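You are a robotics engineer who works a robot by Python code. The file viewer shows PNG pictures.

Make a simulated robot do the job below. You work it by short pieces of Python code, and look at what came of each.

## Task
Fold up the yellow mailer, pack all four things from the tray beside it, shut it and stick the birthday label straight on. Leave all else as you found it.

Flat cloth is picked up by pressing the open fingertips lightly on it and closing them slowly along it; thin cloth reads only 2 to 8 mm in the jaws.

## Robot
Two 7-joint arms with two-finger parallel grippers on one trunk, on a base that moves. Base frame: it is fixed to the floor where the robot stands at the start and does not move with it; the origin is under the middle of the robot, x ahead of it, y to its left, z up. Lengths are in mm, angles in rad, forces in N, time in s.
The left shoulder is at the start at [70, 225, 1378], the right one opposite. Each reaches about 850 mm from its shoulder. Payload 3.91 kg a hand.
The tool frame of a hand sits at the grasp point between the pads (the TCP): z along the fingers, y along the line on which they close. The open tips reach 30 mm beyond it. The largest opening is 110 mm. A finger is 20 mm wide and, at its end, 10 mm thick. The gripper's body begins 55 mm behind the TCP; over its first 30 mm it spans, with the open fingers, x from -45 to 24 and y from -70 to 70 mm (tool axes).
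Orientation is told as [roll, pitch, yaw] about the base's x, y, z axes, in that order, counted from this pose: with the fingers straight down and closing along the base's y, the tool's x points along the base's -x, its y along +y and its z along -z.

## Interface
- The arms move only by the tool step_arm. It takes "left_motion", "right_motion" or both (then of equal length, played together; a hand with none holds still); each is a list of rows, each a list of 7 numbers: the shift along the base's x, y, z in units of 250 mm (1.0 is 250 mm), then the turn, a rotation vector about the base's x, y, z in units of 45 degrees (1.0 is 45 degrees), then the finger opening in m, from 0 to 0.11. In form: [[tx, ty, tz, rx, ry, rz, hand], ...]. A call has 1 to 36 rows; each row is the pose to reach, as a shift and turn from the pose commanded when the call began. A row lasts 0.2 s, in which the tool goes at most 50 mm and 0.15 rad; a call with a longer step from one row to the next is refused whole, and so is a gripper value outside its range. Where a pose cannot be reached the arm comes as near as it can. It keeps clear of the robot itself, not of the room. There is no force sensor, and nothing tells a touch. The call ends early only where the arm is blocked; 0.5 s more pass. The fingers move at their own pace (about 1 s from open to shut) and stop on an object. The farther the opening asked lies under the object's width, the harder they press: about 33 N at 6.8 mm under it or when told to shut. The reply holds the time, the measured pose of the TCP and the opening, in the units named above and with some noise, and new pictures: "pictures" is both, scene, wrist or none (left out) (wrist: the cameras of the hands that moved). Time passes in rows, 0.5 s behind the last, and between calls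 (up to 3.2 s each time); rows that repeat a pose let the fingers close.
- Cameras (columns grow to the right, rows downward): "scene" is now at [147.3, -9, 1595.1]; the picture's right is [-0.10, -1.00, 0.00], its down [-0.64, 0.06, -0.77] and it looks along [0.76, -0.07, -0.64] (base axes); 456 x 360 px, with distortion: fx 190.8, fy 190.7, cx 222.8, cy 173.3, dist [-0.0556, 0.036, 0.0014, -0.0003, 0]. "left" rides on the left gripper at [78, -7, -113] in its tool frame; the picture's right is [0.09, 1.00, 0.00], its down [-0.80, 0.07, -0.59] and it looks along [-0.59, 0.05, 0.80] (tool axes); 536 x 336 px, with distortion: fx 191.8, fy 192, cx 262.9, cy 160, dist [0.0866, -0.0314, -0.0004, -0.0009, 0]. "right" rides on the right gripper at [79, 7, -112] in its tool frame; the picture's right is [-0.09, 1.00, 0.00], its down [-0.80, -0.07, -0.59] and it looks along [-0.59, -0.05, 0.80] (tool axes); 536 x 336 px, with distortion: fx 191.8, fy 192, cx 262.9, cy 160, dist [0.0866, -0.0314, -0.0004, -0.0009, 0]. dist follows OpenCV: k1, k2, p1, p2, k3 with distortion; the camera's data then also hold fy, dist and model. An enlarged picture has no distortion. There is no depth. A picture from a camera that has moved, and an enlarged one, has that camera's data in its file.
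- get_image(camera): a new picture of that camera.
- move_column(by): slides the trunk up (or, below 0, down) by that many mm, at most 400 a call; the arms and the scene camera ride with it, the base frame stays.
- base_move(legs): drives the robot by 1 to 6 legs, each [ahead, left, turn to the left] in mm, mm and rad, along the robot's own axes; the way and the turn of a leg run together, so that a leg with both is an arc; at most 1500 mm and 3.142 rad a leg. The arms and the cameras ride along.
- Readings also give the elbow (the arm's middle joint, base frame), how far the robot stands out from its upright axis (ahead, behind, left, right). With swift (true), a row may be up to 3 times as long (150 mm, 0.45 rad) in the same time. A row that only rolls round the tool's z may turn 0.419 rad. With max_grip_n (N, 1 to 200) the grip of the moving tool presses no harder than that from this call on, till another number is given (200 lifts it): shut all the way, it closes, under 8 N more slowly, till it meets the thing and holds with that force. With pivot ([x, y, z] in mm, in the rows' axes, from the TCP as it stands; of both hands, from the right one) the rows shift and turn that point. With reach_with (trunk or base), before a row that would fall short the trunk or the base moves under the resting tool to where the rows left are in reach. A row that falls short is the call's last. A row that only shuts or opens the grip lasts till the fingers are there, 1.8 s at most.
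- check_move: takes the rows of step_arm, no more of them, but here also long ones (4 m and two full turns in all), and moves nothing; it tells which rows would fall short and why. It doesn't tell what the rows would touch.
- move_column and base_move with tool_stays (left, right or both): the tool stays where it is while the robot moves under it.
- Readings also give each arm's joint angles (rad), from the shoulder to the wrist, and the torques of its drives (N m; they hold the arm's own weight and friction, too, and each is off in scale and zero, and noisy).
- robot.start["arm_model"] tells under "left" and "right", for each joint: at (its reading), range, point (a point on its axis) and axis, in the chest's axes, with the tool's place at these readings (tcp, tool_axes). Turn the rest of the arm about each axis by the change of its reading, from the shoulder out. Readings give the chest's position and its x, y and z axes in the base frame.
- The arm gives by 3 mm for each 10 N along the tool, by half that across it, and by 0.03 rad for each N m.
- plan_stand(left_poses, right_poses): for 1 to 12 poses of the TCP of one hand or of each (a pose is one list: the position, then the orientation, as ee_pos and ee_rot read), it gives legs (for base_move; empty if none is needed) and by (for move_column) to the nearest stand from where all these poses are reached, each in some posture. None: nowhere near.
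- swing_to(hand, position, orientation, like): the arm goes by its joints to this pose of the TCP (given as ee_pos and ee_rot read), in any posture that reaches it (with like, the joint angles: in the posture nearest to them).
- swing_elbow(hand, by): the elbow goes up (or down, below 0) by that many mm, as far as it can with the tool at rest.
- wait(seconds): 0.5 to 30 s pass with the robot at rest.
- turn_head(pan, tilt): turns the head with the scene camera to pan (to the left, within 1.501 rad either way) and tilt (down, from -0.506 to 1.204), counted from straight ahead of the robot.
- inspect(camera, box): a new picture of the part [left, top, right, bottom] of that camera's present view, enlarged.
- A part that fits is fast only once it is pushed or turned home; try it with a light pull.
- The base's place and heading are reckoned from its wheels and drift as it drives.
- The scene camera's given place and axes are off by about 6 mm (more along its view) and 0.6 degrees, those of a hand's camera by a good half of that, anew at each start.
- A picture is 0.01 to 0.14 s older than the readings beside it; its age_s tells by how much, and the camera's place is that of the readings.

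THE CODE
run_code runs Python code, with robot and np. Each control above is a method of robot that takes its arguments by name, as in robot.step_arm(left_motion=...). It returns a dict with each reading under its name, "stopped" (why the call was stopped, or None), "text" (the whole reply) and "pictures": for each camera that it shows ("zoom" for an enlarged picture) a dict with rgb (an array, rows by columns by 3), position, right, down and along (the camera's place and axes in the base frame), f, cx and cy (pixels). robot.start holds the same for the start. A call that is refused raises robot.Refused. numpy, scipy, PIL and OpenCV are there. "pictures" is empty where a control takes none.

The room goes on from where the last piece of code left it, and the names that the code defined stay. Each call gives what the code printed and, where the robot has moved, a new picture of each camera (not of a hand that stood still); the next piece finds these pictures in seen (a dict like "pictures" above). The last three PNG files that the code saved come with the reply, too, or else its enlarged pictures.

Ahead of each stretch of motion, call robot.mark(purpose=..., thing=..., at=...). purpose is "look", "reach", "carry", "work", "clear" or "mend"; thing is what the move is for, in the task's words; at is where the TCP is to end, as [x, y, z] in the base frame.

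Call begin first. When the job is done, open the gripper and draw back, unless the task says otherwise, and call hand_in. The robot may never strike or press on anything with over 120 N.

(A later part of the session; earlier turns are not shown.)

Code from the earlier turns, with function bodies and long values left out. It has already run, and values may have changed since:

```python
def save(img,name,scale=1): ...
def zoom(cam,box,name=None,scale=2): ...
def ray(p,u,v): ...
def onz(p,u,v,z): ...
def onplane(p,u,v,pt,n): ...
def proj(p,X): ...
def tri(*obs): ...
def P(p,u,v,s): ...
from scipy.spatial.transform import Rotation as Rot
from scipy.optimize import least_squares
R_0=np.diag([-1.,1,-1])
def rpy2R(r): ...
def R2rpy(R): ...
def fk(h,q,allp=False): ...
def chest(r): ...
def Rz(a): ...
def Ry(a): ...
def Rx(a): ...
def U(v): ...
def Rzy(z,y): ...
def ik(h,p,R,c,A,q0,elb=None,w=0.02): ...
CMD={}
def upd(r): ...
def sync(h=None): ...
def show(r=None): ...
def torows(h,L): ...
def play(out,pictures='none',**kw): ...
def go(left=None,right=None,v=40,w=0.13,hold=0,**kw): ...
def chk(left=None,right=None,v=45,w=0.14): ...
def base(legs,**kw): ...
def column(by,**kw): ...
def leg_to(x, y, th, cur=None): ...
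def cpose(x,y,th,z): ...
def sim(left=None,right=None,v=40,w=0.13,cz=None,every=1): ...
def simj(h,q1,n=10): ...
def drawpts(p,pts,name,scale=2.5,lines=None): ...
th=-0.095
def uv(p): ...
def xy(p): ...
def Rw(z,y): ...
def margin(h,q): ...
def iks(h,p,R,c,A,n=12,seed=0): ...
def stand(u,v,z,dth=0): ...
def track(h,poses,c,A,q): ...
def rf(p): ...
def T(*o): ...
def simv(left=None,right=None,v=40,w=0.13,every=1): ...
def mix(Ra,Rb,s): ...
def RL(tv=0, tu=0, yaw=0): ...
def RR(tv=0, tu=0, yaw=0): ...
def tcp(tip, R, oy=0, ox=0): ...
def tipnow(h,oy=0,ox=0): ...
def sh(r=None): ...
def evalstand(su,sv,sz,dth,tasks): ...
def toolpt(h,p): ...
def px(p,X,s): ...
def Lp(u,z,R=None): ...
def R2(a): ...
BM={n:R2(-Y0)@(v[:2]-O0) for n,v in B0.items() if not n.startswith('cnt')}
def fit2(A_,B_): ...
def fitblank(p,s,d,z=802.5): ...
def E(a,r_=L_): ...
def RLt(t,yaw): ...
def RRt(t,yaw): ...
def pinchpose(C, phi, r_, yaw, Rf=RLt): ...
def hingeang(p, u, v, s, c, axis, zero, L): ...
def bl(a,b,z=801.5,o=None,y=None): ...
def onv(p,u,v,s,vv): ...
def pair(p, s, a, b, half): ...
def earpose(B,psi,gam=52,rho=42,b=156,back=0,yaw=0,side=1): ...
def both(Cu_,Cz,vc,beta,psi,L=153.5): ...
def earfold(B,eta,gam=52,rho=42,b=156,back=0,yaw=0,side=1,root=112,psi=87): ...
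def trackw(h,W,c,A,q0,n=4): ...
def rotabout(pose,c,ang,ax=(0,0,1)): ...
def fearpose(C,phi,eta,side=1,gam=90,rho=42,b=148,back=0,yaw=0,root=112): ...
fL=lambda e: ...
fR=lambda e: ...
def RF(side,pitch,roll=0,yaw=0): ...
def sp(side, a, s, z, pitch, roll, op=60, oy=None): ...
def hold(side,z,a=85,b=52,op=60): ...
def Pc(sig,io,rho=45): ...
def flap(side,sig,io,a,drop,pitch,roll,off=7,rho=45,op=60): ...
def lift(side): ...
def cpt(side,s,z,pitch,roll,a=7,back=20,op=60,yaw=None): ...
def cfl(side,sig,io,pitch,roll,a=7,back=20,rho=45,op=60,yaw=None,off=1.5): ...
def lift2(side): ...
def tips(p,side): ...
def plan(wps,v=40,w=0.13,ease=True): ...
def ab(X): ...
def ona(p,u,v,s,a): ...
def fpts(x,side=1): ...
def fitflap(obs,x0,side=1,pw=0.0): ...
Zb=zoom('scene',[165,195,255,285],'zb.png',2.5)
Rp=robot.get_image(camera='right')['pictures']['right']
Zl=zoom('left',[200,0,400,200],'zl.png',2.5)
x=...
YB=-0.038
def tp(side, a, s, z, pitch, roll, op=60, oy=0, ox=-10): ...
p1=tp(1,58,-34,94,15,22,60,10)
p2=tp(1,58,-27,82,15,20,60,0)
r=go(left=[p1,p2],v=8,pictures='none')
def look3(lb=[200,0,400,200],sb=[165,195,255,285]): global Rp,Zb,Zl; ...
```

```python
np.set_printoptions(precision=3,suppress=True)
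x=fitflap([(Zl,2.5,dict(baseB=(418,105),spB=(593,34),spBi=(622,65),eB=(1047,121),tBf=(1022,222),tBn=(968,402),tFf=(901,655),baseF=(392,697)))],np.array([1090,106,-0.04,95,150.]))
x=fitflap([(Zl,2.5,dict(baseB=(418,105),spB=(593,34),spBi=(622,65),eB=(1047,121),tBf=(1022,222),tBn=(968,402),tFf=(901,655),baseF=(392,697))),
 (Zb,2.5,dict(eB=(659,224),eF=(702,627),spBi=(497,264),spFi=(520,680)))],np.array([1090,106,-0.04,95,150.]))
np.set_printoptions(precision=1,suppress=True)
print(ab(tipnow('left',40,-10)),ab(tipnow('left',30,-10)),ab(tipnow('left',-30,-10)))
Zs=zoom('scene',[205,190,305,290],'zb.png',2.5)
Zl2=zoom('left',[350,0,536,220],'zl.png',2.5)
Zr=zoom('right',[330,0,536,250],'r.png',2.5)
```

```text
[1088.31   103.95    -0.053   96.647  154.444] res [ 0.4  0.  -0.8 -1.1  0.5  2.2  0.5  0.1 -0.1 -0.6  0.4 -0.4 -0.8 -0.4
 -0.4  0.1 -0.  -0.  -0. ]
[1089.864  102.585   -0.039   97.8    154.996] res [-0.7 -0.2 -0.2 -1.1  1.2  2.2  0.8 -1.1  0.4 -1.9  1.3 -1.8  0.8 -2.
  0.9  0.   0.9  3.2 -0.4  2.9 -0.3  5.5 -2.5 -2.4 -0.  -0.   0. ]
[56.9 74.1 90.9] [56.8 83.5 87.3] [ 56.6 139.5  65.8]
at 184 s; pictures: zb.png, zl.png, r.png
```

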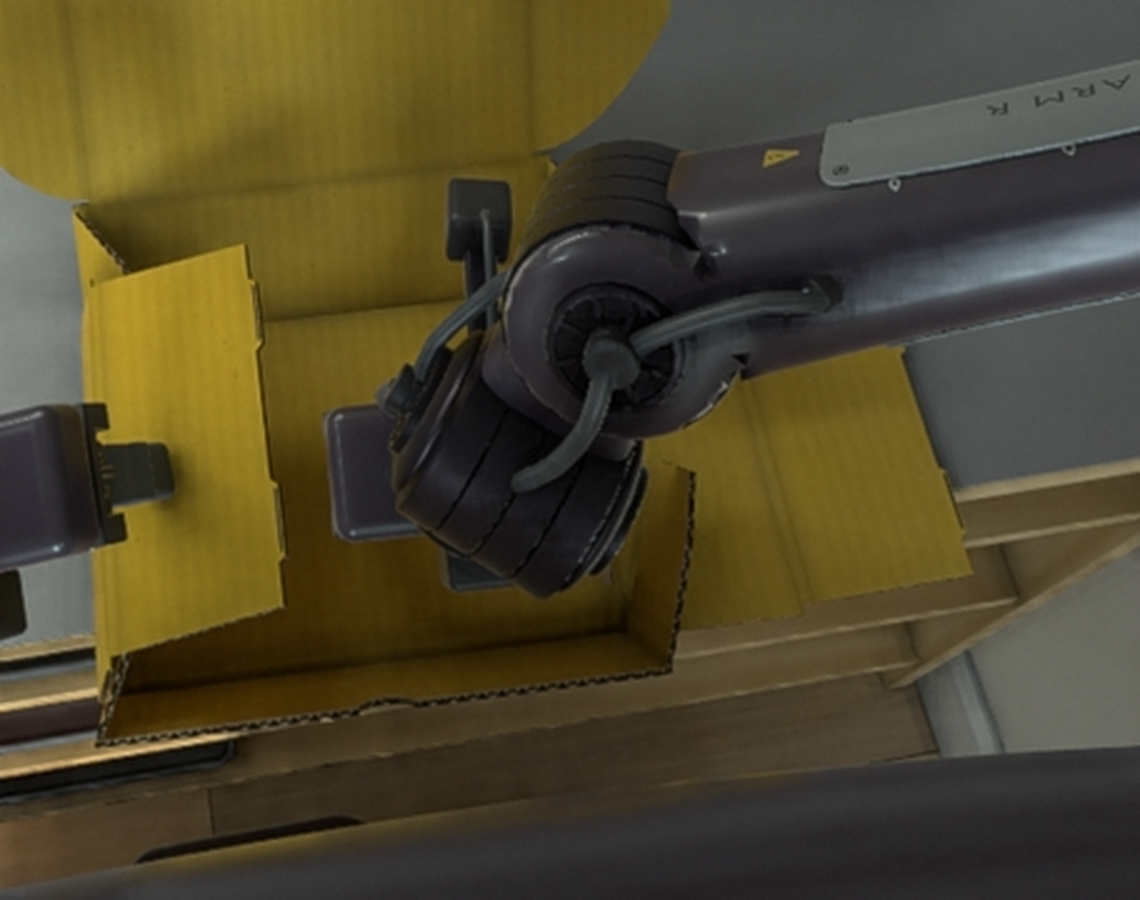

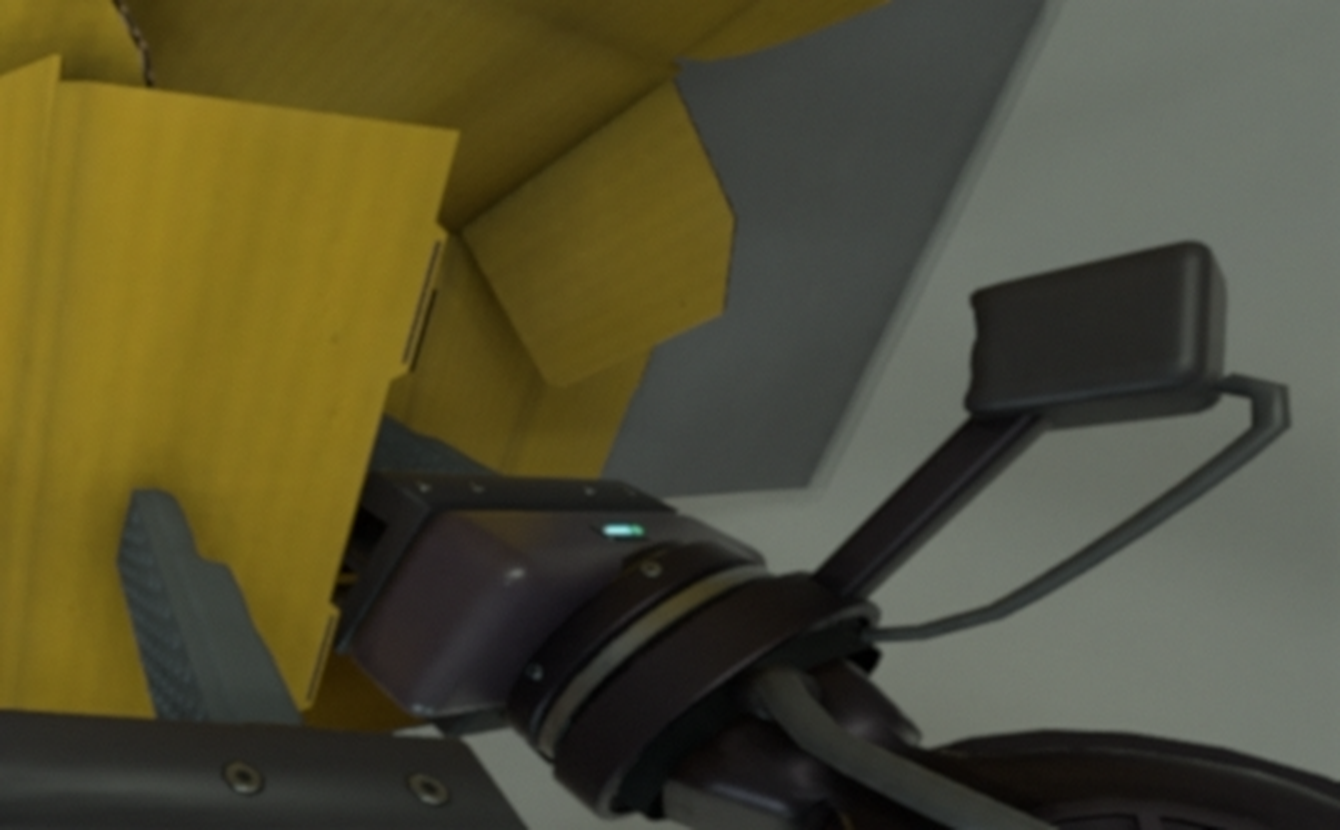

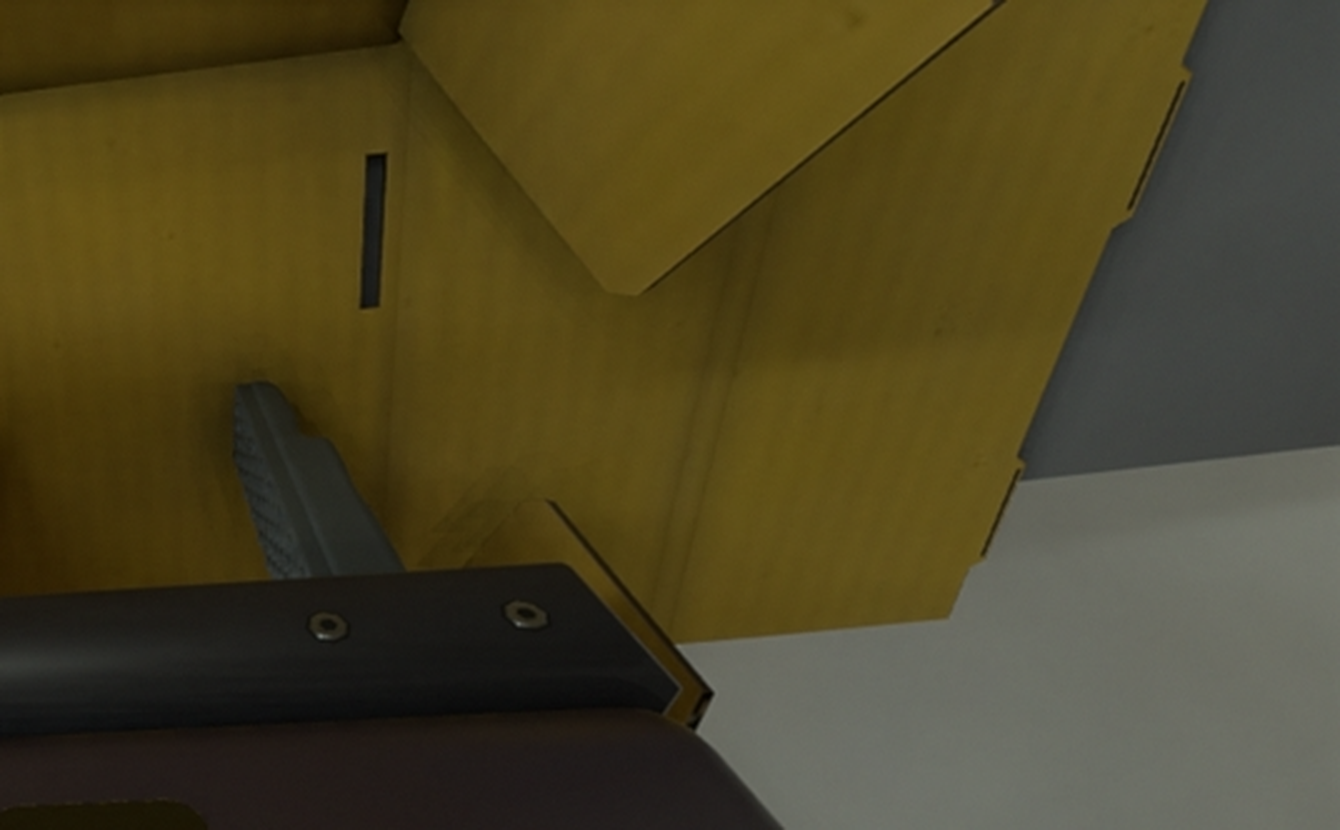

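```python
def earp(end,side,lam,phi,xp,yp,o=None,y=None):
    # end=+1 back,-1 front; lam lean outward, phi fold beyond square (deg); returns uv
    l,f=np.radians(lam),np.radians(phi)
    d=yp*np.sin(l)-xp*np.cos(f)*np.cos(l); z=yp*np.cos(l)+xp*np.cos(f)*np.sin(l)
    return bl(156+d if end>0 else -d,side*(110.5-xp*np.sin(f)),801.3+z,o,y)
EP=dict(h0=(0,2),h1=(0,71),c1=(47,66.2),c2=(72,54.1),lo=(72,6),lo2=(68,2.5))
def fitears(obs,x0,pw=0.3):
    # x: ou,ov,yaw,lamF,lamB,phiFR,phiBR,phiFL,phiBL
    def M(k,x):
        o=np.array(x[:2]); y=x[2]
        if k in BM: return xy(bl(*BM[k],802.5,o,y))
        e,pt=k.split('_'); end=1 if e[0]=='B' else -1; side=1 if e[1]=='L' else -1
        return xy(earp(end,side,x[4] if end>0 else x[3],x[5+['FR','BR','FL','BL'].index(e)],*EP[pt],o,y))
    def res(x):
        out=[]
        for p,s,d in obs:
            for k,a in d.items():
                X=M(k,x); out+=list((px(p,X,s)[0]-a)/(p['f']*s)*np.linalg.norm(X-p['position']))
        return np.array(out+list((x-x0)*np.array([pw,pw,pw*150]+[.01]*6)))
    r_=least_squares(res,x0); print(np.round(r_.x[:2],1),'%.3f'%r_.x[2],np.round(r_.x[3:],1),'res',np.round(r_.fun[:-9],1)); return r_.x
x0=np.array([1091,103,-0.04,20,30,-15,-15,20,30.])
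oR=(Zr,2.5,dict(slotBRf=(376,154),slotBRn=(370,307),inFR=(948,617),BR_h0=(399,36),BR_lo=(637,295),BR_lo2=(607,292),FR_c2=(712,692),FR_lo=(550,501)))
oL=(Zl2,2.5,dict(BR_h0=(463,232),BR_h1=(675,82),BR_c1=(735,215),BR_c2=(723,315),BR_lo=(563,389),BR_lo2=(547,384),slotBRf=(436,290),slotBRn=(412,373)))
oS=(Zs,2.5,dict(FR_c2=(693,473),FR_h1=(670,670),FR_h0=(627,631),FL_h1=(98,743),BL_h1=(78,206),BR_h1=(550,158),inFR=(972,574),inBR=(901,349)))
for o_ in ([oR],[oL],[oS],[oR,oL,oS]): xe=fitears(o_,x0,0.05)
print(T(P(Zr,637,295,2.5),P(Zl2,563,389,2.5)),T(P(Zr,712,692,2.5),P(Zs,693,473,2.5)),T(P(Zs,550,158,2.5),P(Zl2,675,82,2.5)))
```

```text
[1096.7  104.4] -0.036 [ 19.1  33.8 -22.6 -22.4  20.   30. ] res [ 0.8  1.   0.7  0.3 -0.7 -1.  -0.3 -1.  -0.2  0.4  0.2 -0.4 -0.1 -0.6
 -0.2  1.4]
[1087.2  106. ] -0.036 [ 20.  34. -15. -23.  20.  30.] res [-1.9 -0.6  0.9 -3.8 -0.2  3.1  0.9  0.4  0.1 -0.1  0.6  0.1 -0.1  1.3
  0.3  0.8]
[1087.2  100.5] -0.055 [ 14.7  45.7 -19.9 -15.   20.   30. ] res [ -1.3   4.5  -0.5   2.2   1.4  13.2  -1.2  -5.1   4.5  -2.8   2.9   1.9
   3.6  14.3  -9.6 -31.2]
[1091.5  102.7] -0.043 [ 17.   32.  -22.2 -23.1  20.   30. ] res [  4.    8.7   3.4   7.   -1.4   8.8   3.2   7.9   0.8   9.9   1.5   8.8
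  -0.6   1.6  -0.4   6.    3.3  -5.1   8.4  -5.8   3.8   2.6   2.9  -0.1
   1.8  -3.    2.5  -3.    4.9  -3.2   4.9  -3.6  -1.7   1.8  -3.9  -0.8
  -2.6   6.9  -3.7  -4.8  -1.4   3.1   0.9   4.9  -2.1   5.4 -16.5 -38.5]
(array([1190.8,  -39.8,  840.6]), [4.7, 4.7]) (array([1134.5,  -38.4,  871.9]), [0.7, 0.7]) (array([1281.7,  -16.5,  859.2]), [4.2, 4.2])
at 184 s; pictures: none, as the robot has not moved
```

```python
pts=np.array([toolpt('right',[x,y,30]) for x in(-10,10) for y in(-40,-30,30,40)])
Zr2=zoom('right',[170,60,370,185],None)
drawpts(Zr2,pts,'r.png',2.5)
print('edge by R',uv(onz(*P(Zr,1030,480,2.5),800)),uv(onz(*P(Zr,1335,446,2.5),800)))
print('edge by L',uv(onz(*P(Zl2,680,497,2.5),800)),uv(onz(*P(Zl2,800,488,2.5),800)),uv(onz(*P(Zl,25,632,2.5),800)),uv(onz(*P(Zl,210,619,2.5),800)))
print('edge by S',uv(onz(*P(Zs,960,489,2.5),800)),uv(onz(*P(Zs,1135,462,2.5),800)),uv(onz(*P(Zs,5,643,2.5),800)))
drawpts(Zl2,np.array([toolpt('right',[79,7,-112])]+[toolpt('right',[x,y,-55]) for x in(-24,24) for y in(-61,61)]+list(pts)),'zl.png',2.5)
print(Rp['position'],uv(Rp['position']),uv(toolpt('right',[79,7,-112])))
```

```text
edge by R [1131.6 -173.1  800. ] [1131.2 -242.3  800. ]
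edge by L [1124.4 -245.5  800. ] [1124.2 -377.7  800. ] [1125.   310.8  800. ] [1124.6  266.9  800. ]
edge by S [1127.9 -175.9  800. ] [1127.9 -259.1  800. ] [1125.1  252.8  800. ]
[1208.9  -64.4  963.7] [1209.6   50.6  963.7] [1209.3   49.4  963.4]
at 184 s; pictures: r.png, zl.png
```

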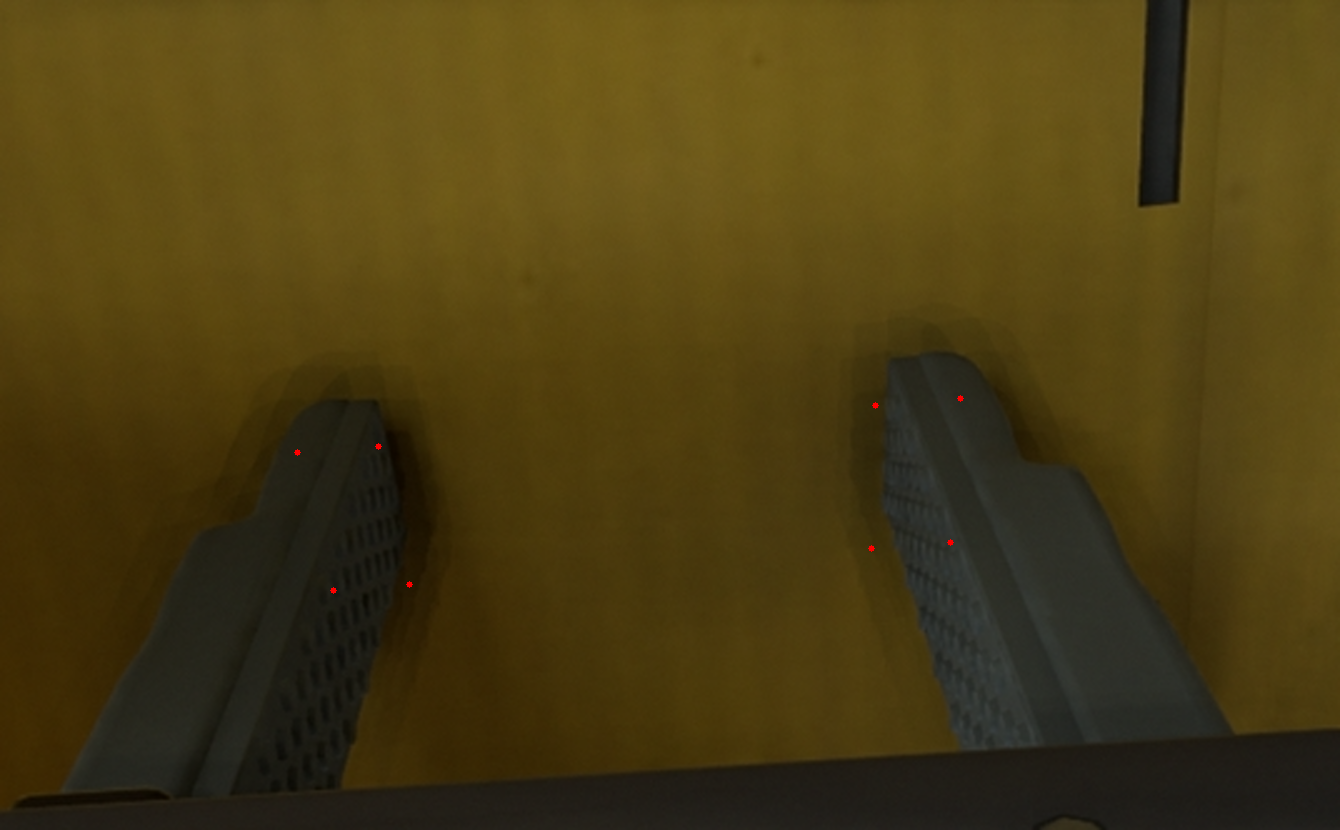

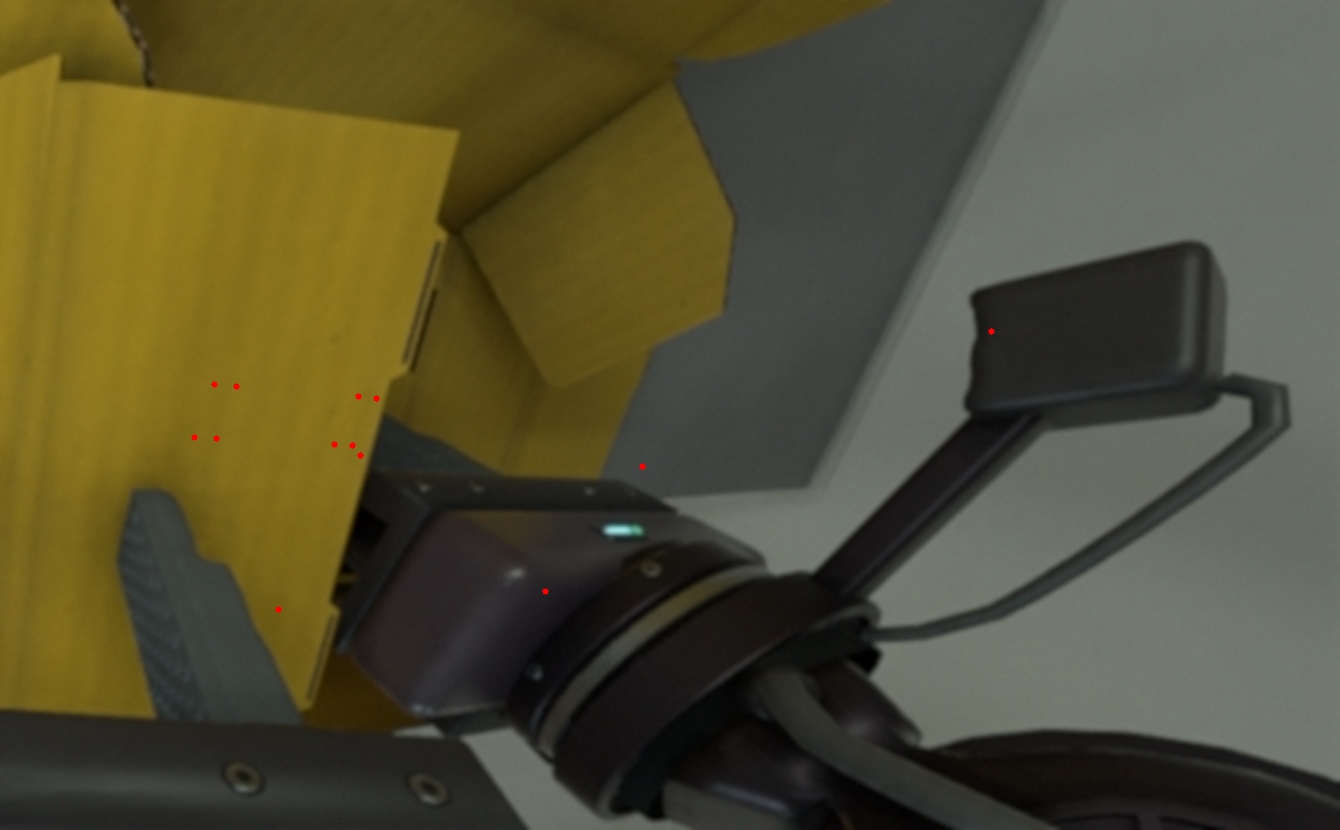

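```python
def fixp(p,cam):
    q=dict(p)
    if cam=='right': q['position']=np.array(p['position'])+6.3*np.array(p['down'])-1.3*np.array(p['right'])
    return q
def gz(cam,box=None,name=None,scale=2.5):
    p=robot.inspect(camera=cam,box=box)['pictures']['zoom'] if box else robot.get_image(camera=cam)['pictures'][cam]
    if name: save(p['rgb'],name,scale)
    return fixp(p,cam)
oR=(fixp(Zr,'right'),)+oR[1:]
oS=(Zs,2.5,dict(FR_c2=(693,473),FR_h1=(670,670),FR_h0=(627,631),FL_h1=(98,743),BR_h1=(550,158),inFR=(972,574),inBR=(901,349)))
for o_ in ([oR],[oR,oL,oS]): xe=fitears(o_,x0,0.05)
OB=np.array([1089.5,103.5]); YB=-0.04
def RU(rot=90,pitch=0): return Rz(th+YB)@Ry(-np.radians(pitch))@Rz(-np.radians(rot))@Rz(np.pi)@R_0
def ears2(af,ab_,z,b=-131.5):
    R=RU(); return (tcp(bl((af+ab_)/2,b,801.3+z),R),R,(ab_-af-10)/1000)
w1=(tcp(bl(80,-58,897),RU(25,10)),RU(25,10),0.06); w2=ears2(29,147,88)
print(RU().round(2))
chk(right=[w1,w2,ears2(48,108,65)])
simv(right=[w1,w2,ears2(48,108,65)],every=3)
```

```text
[1090.7  104.9] -0.035 [ 20.   33.6 -22.3 -22.7  20.   30. ] res [ 1.6  1.5  1.5  0.2 -2.3 -3.1  0.4  0.1 -0.3  0.3  0.2 -0.4 -0.5 -0.6
  0.3  1.3]
[1089.4  103.5] -0.047 [ 17.3  34.3 -22.2 -20.   20.   30. ] res [  5.3   4.5   4.5   2.9  -2.2   3.    4.6   3.5  -0.4   5.    0.3   4.2
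  -0.2  -3.4   0.3   1.6   2.1  -1.6   5.5  -5.    2.7   2.2   3.    0.2
   1.6   0.    2.2   0.1   3.7   0.1   3.7  -0.5  -1.4   5.1  -4.    2.9
  -2.7  10.   -4.4  -2.1   0.7   5.7  -1.6   9.3 -15.6 -35.2]
[[-0.1 -1.   0. ]
 [-1.   0.1  0. ]
 [ 0.   0.  -1. ]]
14 rows: every row is in reach
r 0 [1162.8   53.2  853.7] [0.89, 0.67, -1.81, 1.83, -0.84, -0.88, -0.48] 0.0 0.000 elb [1097.8 -225.8 1227. ] w [1117.7   56.5 1038.3]
r 3 [1161.9   42.6  926.5] [0.93, 0.74, -1.62, 2.02, -1.23, -0.79, 0.06] 0.0 0.000 elb [1095.8 -244.1 1246.2] w [1128.9   44.  1113.7]
r 6 [1165.3   17.9  924.1] [0.89, 0.8, -1.55, 1.99, -1.26, -0.73, 0.37] 0.0 0.000 elb [1083.6 -256.8 1247.7] w [1143.2   23.2 1112.8]
r 9 [1168.8   -6.8  921.7] [0.86, 0.86, -1.49, 1.97, -1.27, -0.65, 0.66] 0.0 0.000 elb [1069.7 -270.8 1251.7] w [1158.2   -2.  1111.4]
r 12 [1172.2  -31.4  919.3] [0.83, 0.93, -1.43, 1.94, -1.26, -0.56, 0.93] 0.0 0.000 elb [1054.2 -285.2 1257.7] w [1172.2  -31.4 1109.3]
r 13 [1162.2  -31.   896.3] [0.78, 0.93, -1.46, 1.9, -1.18, -0.59, 0.88] 0.0 0.000 elb [1049.2 -283.9 1250.1] w [1162.2  -31.  1086.3]
at 184 s; pictures: scene
```

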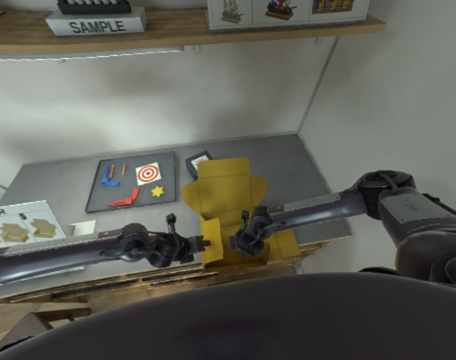

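```python
c=CMD['left']; pL=(c[0]+xy([0.4,10,0.5]),c[1],c[2])
robot.mark(purpose='work',thing='left side wall of the yellow mailer',at=list(pL[0]))
r=go(left=[pL],v=6,pictures='none'); sh(r)
robot.mark(purpose='reach',thing='right ears of the yellow mailer',at=list(w2[0]))
r=go(right=[w1,w2],v=25,w=0.145,pictures='none'); sh(r)
Zb=gz('scene',[175,185,285,295],'zb.png'); Zr=gz('right',[120,0,420,220],'r.png'); Zl=gz('left',[200,0,500,220],'zl.png')
```

```text
l tcp [1155.6  234.6  907.3] tip [1162.9  223.9  880.2] open 60.4 err [-0.4 -1.1  4.4] rot err [-18.3   2.6   2.5] elb [1066.2  608.8 1254.1]
   q [0.909, 0.866, -1.838, 2.053, -0.431, -0.66, -0.906] tau [6.65, 3.19, 4.5, 4.21, -0.22, -0.76, -0.05]
r tcp [1163.1   59.2  834.5] tip [1171.1   58.8  805.6] open 59.9 err [0.  2.4 5. ] rot err [ 0.6 -7.2  3.7] elb [1104.5 -219.8 1222.6]
   q [0.892, 0.628, -1.895, 1.796, -0.717, -0.911, -0.628] tau [9.09, 3.69, 1.7, 2.37, -0.29, 0.27, -0.07]
t 185.3 chest [ 842.1  167.4 1386.1] out [388.0, 265.0, 512.0, 459.0]
l tcp [1155.5  234.2  907. ] tip [1162.9  223.5  879.9] open 60.4 err [-0.5 -1.5  4.1] rot err [-18.2   1.6   3.5] elb [1066.2  608.8 1254.1]
   q [0.909, 0.866, -1.838, 2.054, -0.429, -0.661, -0.908] tau [6.94, 2.71, 4.93, 4.35, -0.19, -0.73, 0.01]
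r tcp [1170.4  -28.1  918.8] tip [1170.4  -28.1  888.8] open 107.6 err [-1.7  3.3 -0.5] rot err [ 0.   1.  -1.8] elb [1052.4 -285.8 1247.8]
   q [0.764, 0.929, -1.36, 1.957, -1.293, -0.597, 0.939] tau [12.14, 4.47, 4.85, 3.25, 0.08, 0.15, -0.09]
t 188.7 chest [ 843.2  165.2 1385.6] out [427.0, 265.0, 511.0, 525.0]
at 189 s; pictures: scene, right, left, zb.png, r.png, zl.png
```

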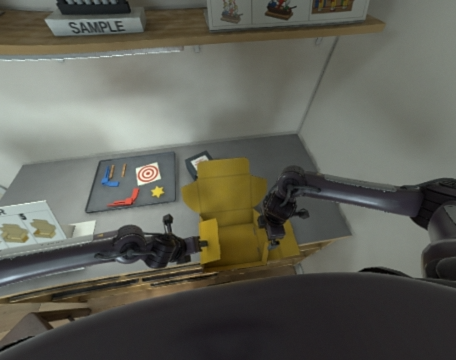

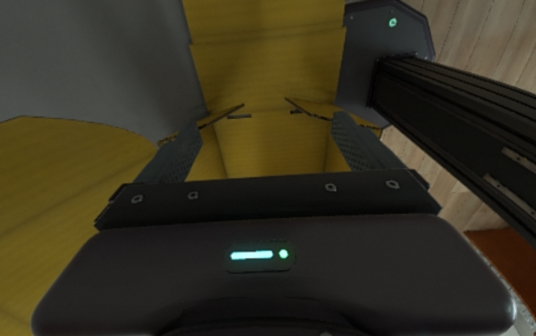

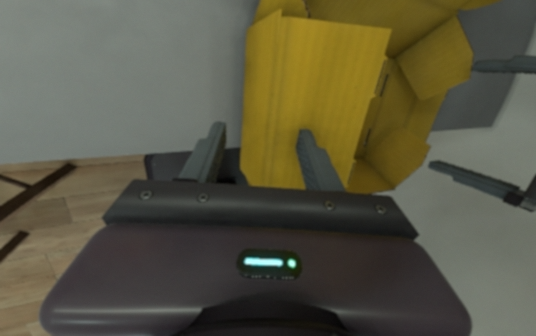

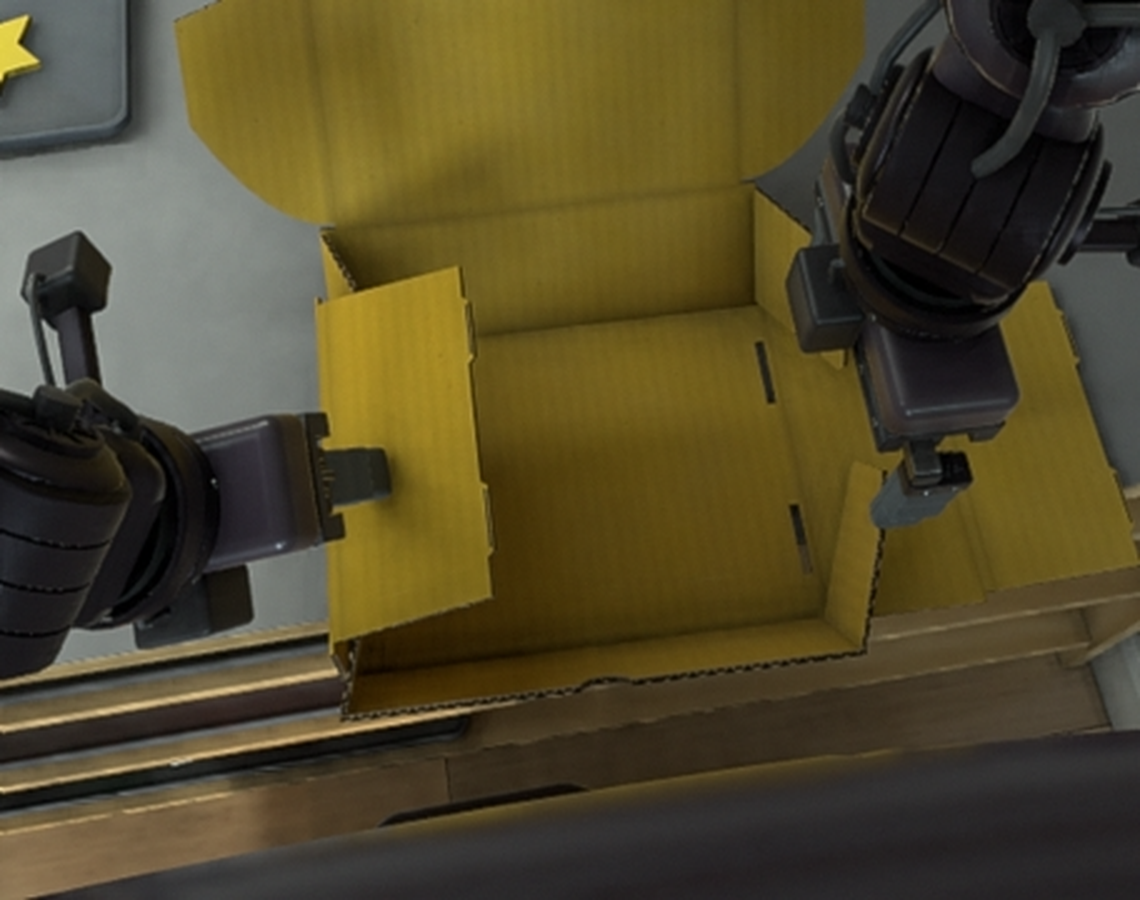

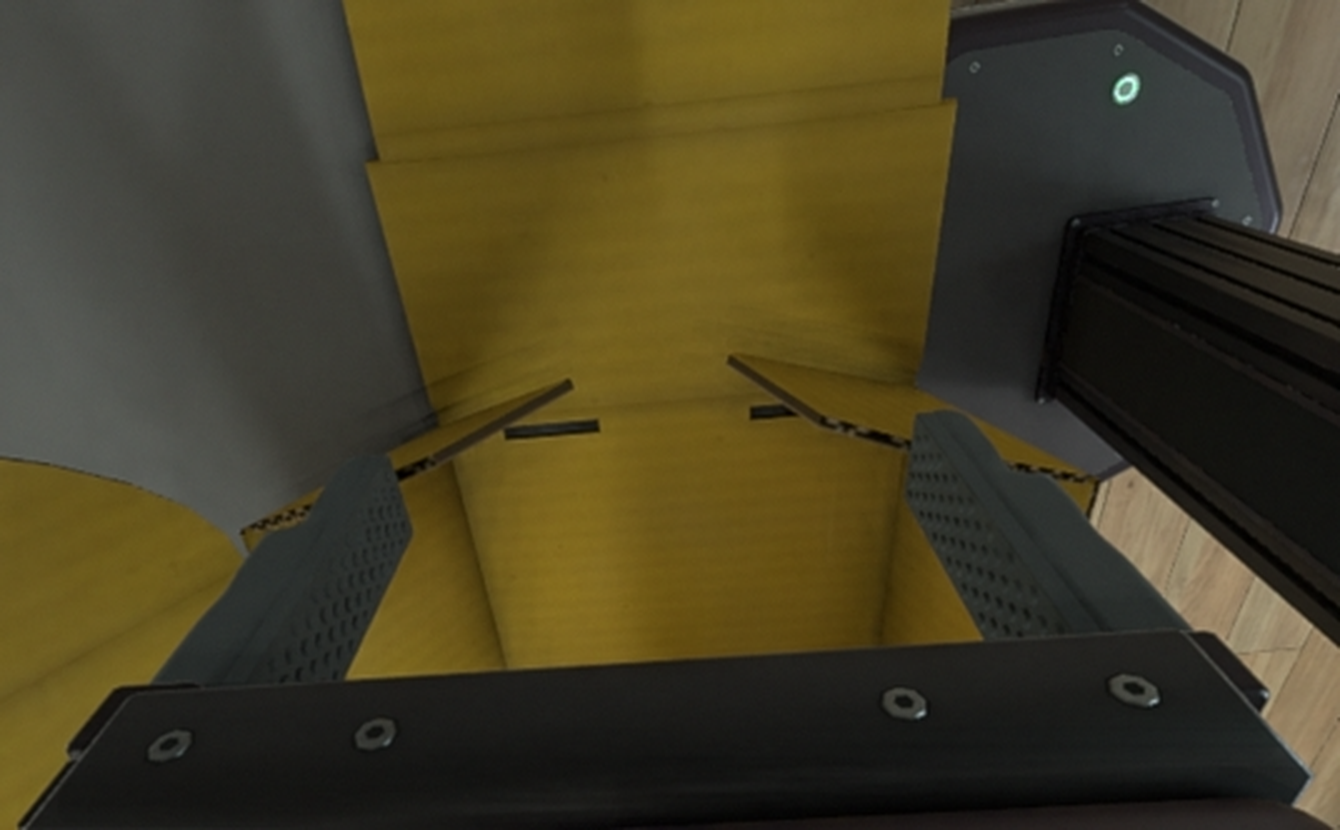

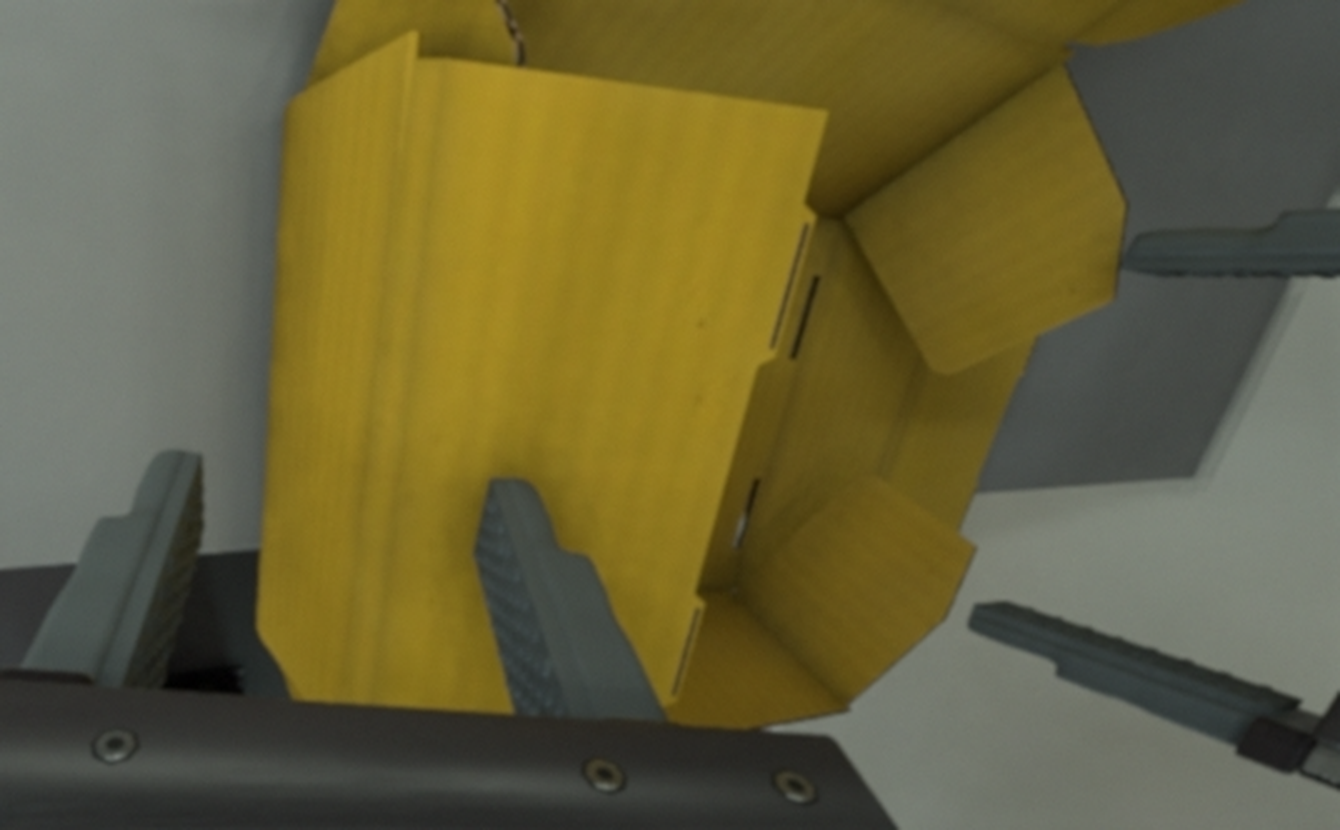

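```python
for n,obs in dict(FRc2=[P(Zr,820,424,2.5),P(Zl,975,547,2.5),P(Zb,886,472,2.5)],FRlo=[P(Zr,731,359,2.5),P(Zl,877,476,2.5)],BRlo=[P(Zr,571,383,2.5),P(Zl,950,375,2.5)],BRc2=[P(Zr,435,460,2.5),P(Zl,1114,298,2.5)],BRh1=[P(Zr,241,533,2.5),P(Zl,1066,66,2.5)],FRh1=[P(Zr,1097,481,2.5),P(Zl,848,708,2.5)],slotBRn=[P(Zr,598,425,2.5),P(Zl,794,358,2.5)]).items():
    X,e=T(*obs); print(n,e,ab(X))
print(ab(tipnow('right',59)),ab(tipnow('right',-59)))
np.set_printoptions(precision=3,suppress=True)
x=fitflap([(Zl,2.5,dict(baseB=(287,105),spB=(417,32),spBi=(445,59),eB=(828,111),tBf=(806,203),tBn=(757,369),tFf=(698,594),baseF=(258,628)))],np.array([1090,106,-0.04,95,150.]))
np.set_printoptions(precision=1,suppress=True)
```

```text
FRc2 [3.0, 4.0, 5.3] [  47.9 -135.    74.2]
FRlo [0.5, 0.5] [  62.9 -132.7   29. ]
BRlo [1.8, 1.8] [ 105.1 -134.3   41.4]
BRc2 [1.8, 1.8] [ 132.9 -133.7   80.8]
BRh1 [4.0, 4.0] [ 196.  -107.8   59.2]
FRh1 [1.5, 1.5] [ -23.  -106.9   65.3]
slotBRn [1.0, 1.0] [ 104.7 -104.1   -0.8]
[  27.1 -128.2   87.9] [ 145.1 -128.4   87.7]
[1088.779  105.58    -0.048   90.033  156.185] res [ 0.5 -0.8 -0.6 -1.3  0.4  2.2  0.6  0.3 -0.1 -0.6  0.5 -1.1 -1.1 -0.1
 -0.2  1.9 -0.  -0.  -0. ]
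at 189 s; pictures: none, as the robot has not moved
```

```python
def steps(h,L,n=2,**kw):
    rows=[]; cur=CMD[h]
    for p in L:
        for j in range(1,n+1):
            s=j/n; rv=Rot.from_matrix(p[1]@cur[1].T).as_rotvec()
            rows.append([cur[0]+(p[0]-cur[0])*s,Rot.from_rotvec(rv*s).as_matrix()@cur[1],p[2]])
        cur=p
    return play({h:rows},**kw)
E=[ears2(29,147,79),ears2(29,137,76.5),ears2(29,127,73.5)]
robot.mark(purpose='work',thing='front and back walls of the yellow mailer (stand them up by their ears)',at=list(E[-1][0]))
r=steps('right',E,pictures='none'); sh(r)
Zb=gz('scene',[175,185,285,295],'zb.png'); Zr=gz('right',[120,0,420,220],'r.png'); Zl=gz('left',[200,0,500,220],'zl.png')
```

```text
l tcp [1155.2  234.3  905.9] tip [1162.5  223.8  878.8] open 60.3 err [-0.8 -1.3  3. ] rot err [-14.3   1.9   2.5] elb [1066.2  608.8 1254.1]
   q [0.909, 0.864, -1.84, 2.051, -0.433, -0.661, -0.906] tau [7.35, 2.35, 5.33, 4.99, 0.0, -0.74, 0.02]
r tcp [1163.1  -29.6  908.5] tip [1163.3  -29.8  878.5] open 87.3 err [0.9 1.4 3.7] rot err [-7.4 -8.7 -4.8] elb [1043.8 -285.7 1245.8]
   q [0.737, 0.934, -1.375, 1.957, -1.251, -0.63, 0.922] tau [8.13, 3.35, 2.45, 2.45, 0.26, 0.89, -0.1]
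t 190.2 chest [ 842.8  165.3 1385.6] out [418.0, 265.0, 510.0, 526.0]
at 190 s; pictures: scene, right, zb.png, r.png, zl.png
```

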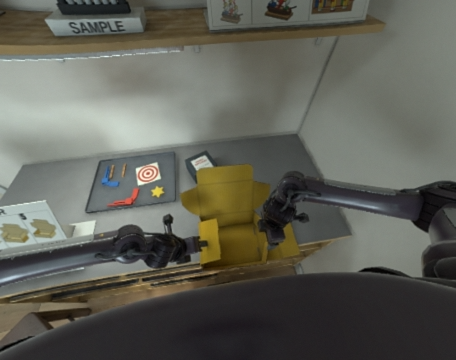

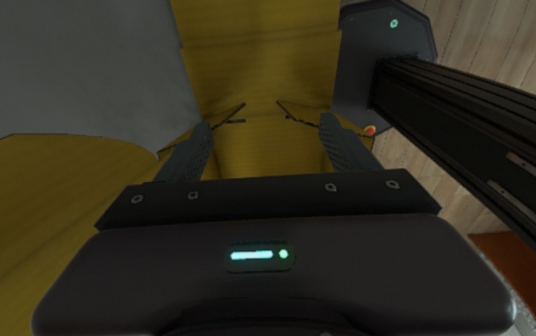

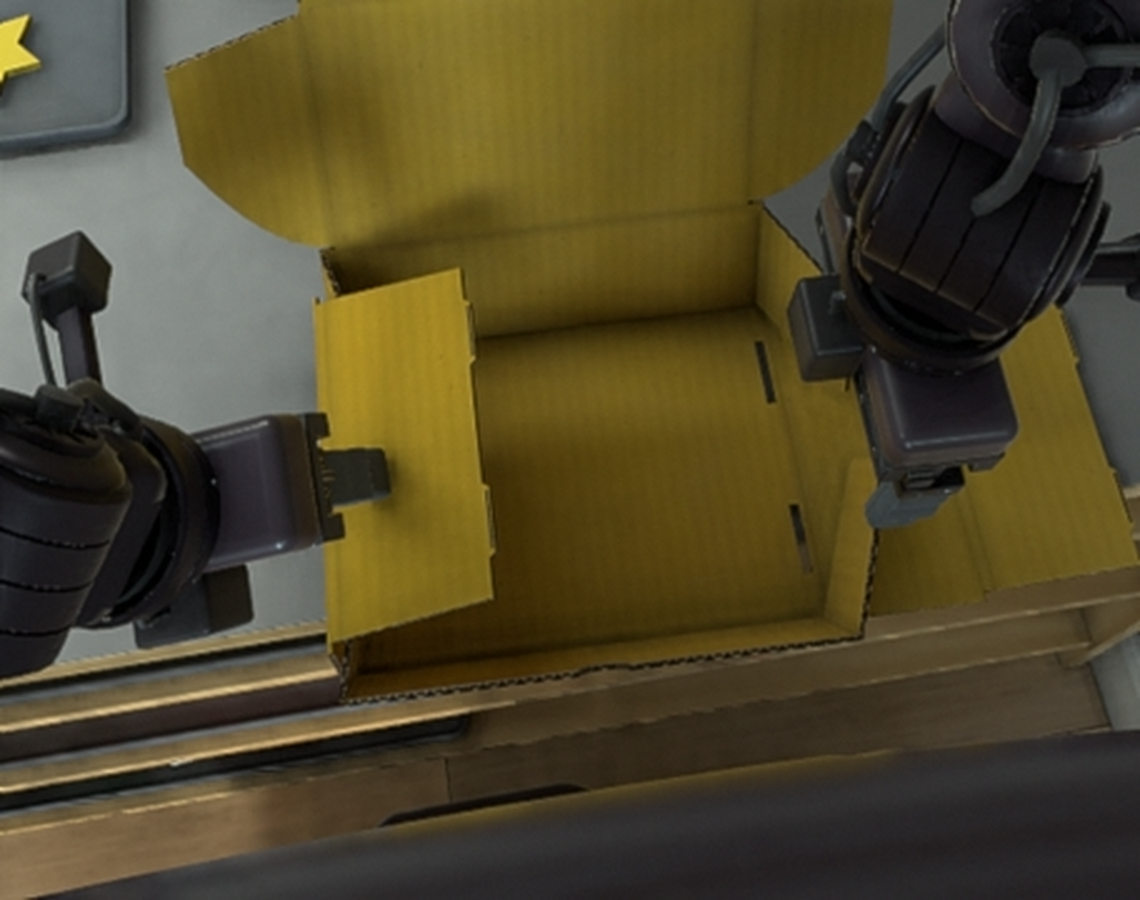

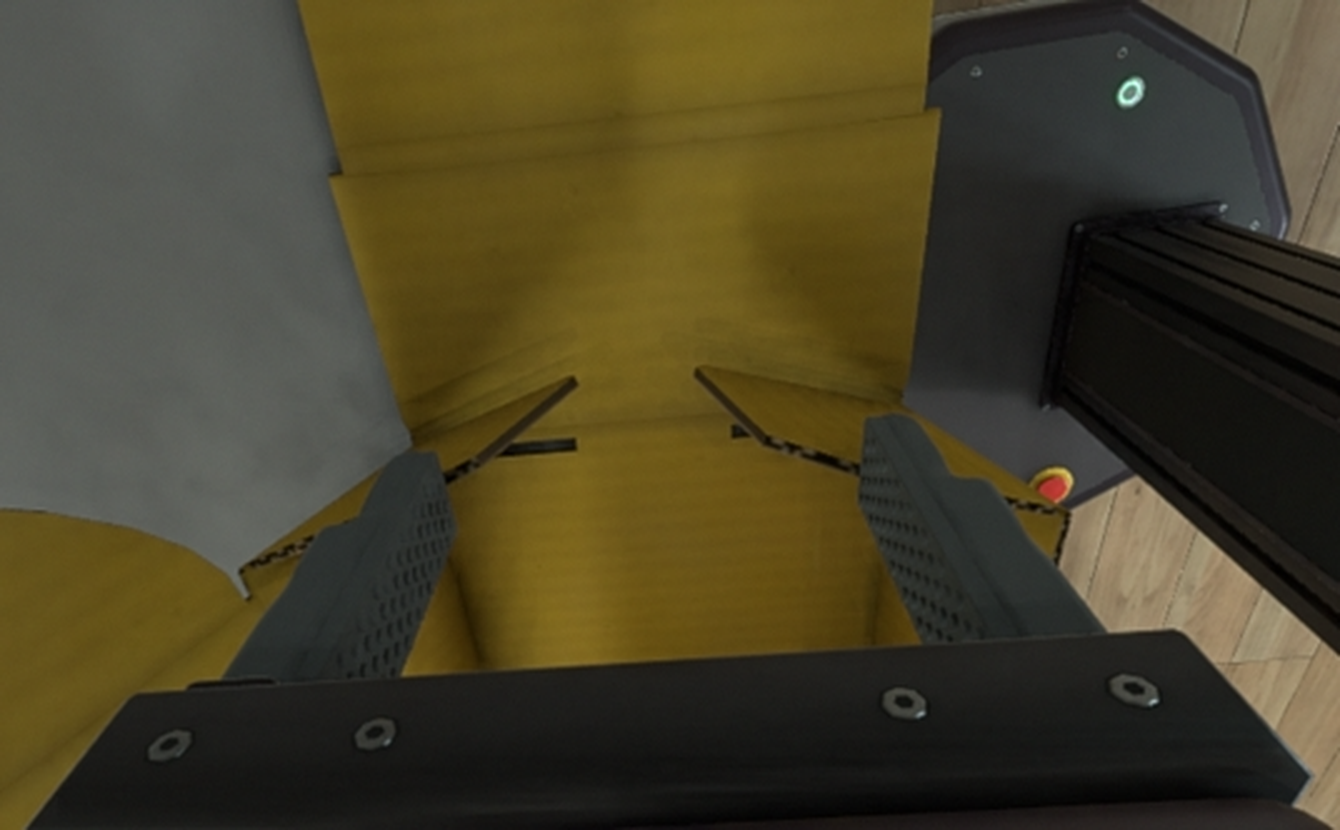

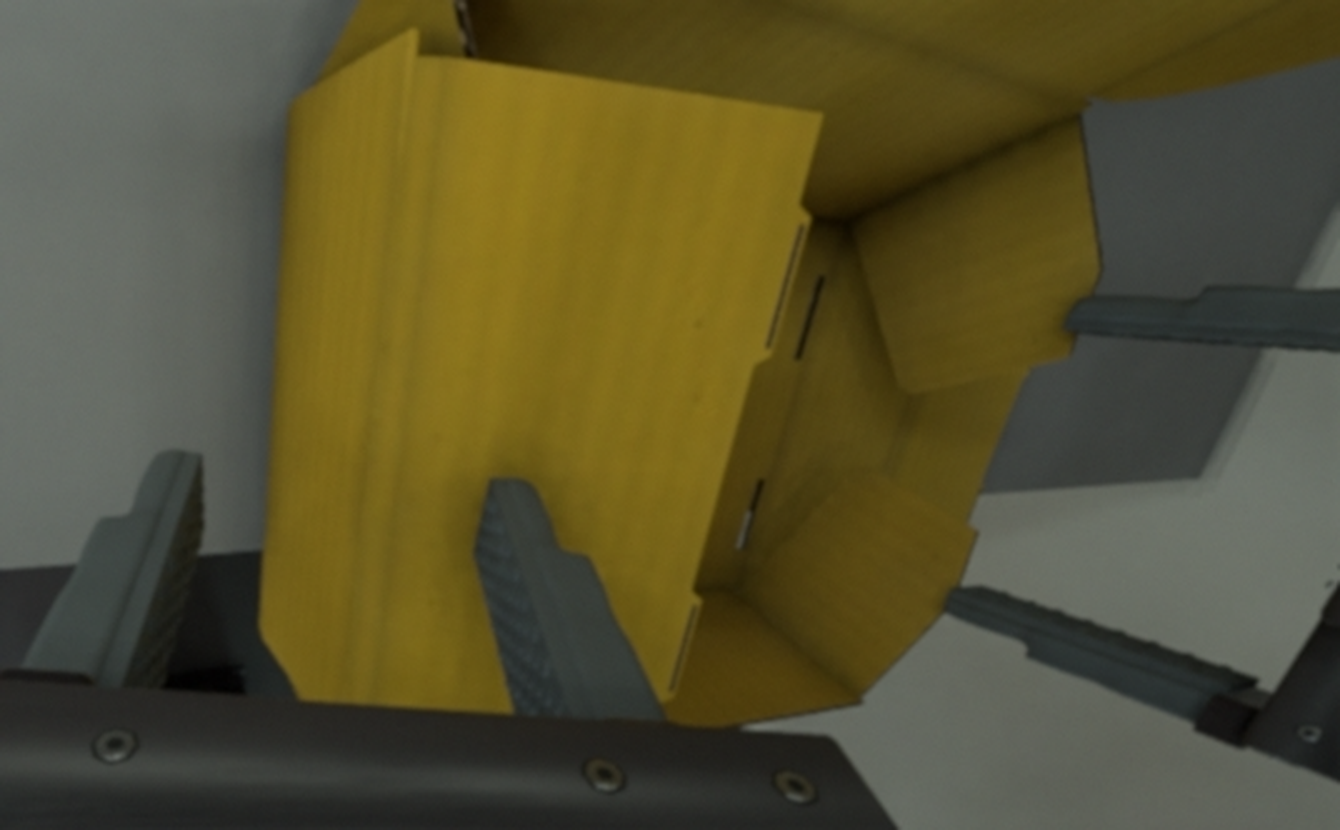

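```python
E=[ears2(36,117,70.5),ears2(43,107,66)]
r=steps('right',E,pictures='none'); sh(r)
Zb=gz('scene',[175,185,285,295],'zb.png'); Zr=gz('right',[120,0,420,220],'r.png'); Zl=gz('left',[200,0,500,220],'zl.png')
```

```text
l tcp [1154.7  235.5  905.3] tip [1162.   225.   878.2] open 60.2 err [-1.3 -0.1  2.4] rot err [-10.5   3.1   2.4] elb [1069.1  603.7 1253.3]
   q [0.908, 0.862, -1.84, 2.049, -0.435, -0.667, -0.906] tau [7.05, 1.64, 5.51, 5.11, 0.24, -0.44, 0.0]
r tcp [1160.9  -27.   901.9] tip [1160.9  -27.2  871.9] open 53.1 err [1.7 3.9 4.6] rot err [-6.  -0.8  3.2] elb [1047.3 -282.7 1244.4]
   q [0.728, 0.925, -1.381, 1.939, -1.236, -0.63, 0.901] tau [7.08, 3.07, 1.93, 2.75, 0.02, 0.91, -0.1]
t 191.2 chest [ 843.1  165.4 1385.7] out [417.0, 265.0, 510.0, 524.0]
at 191 s; pictures: scene, right, zb.png, r.png, zl.png
```

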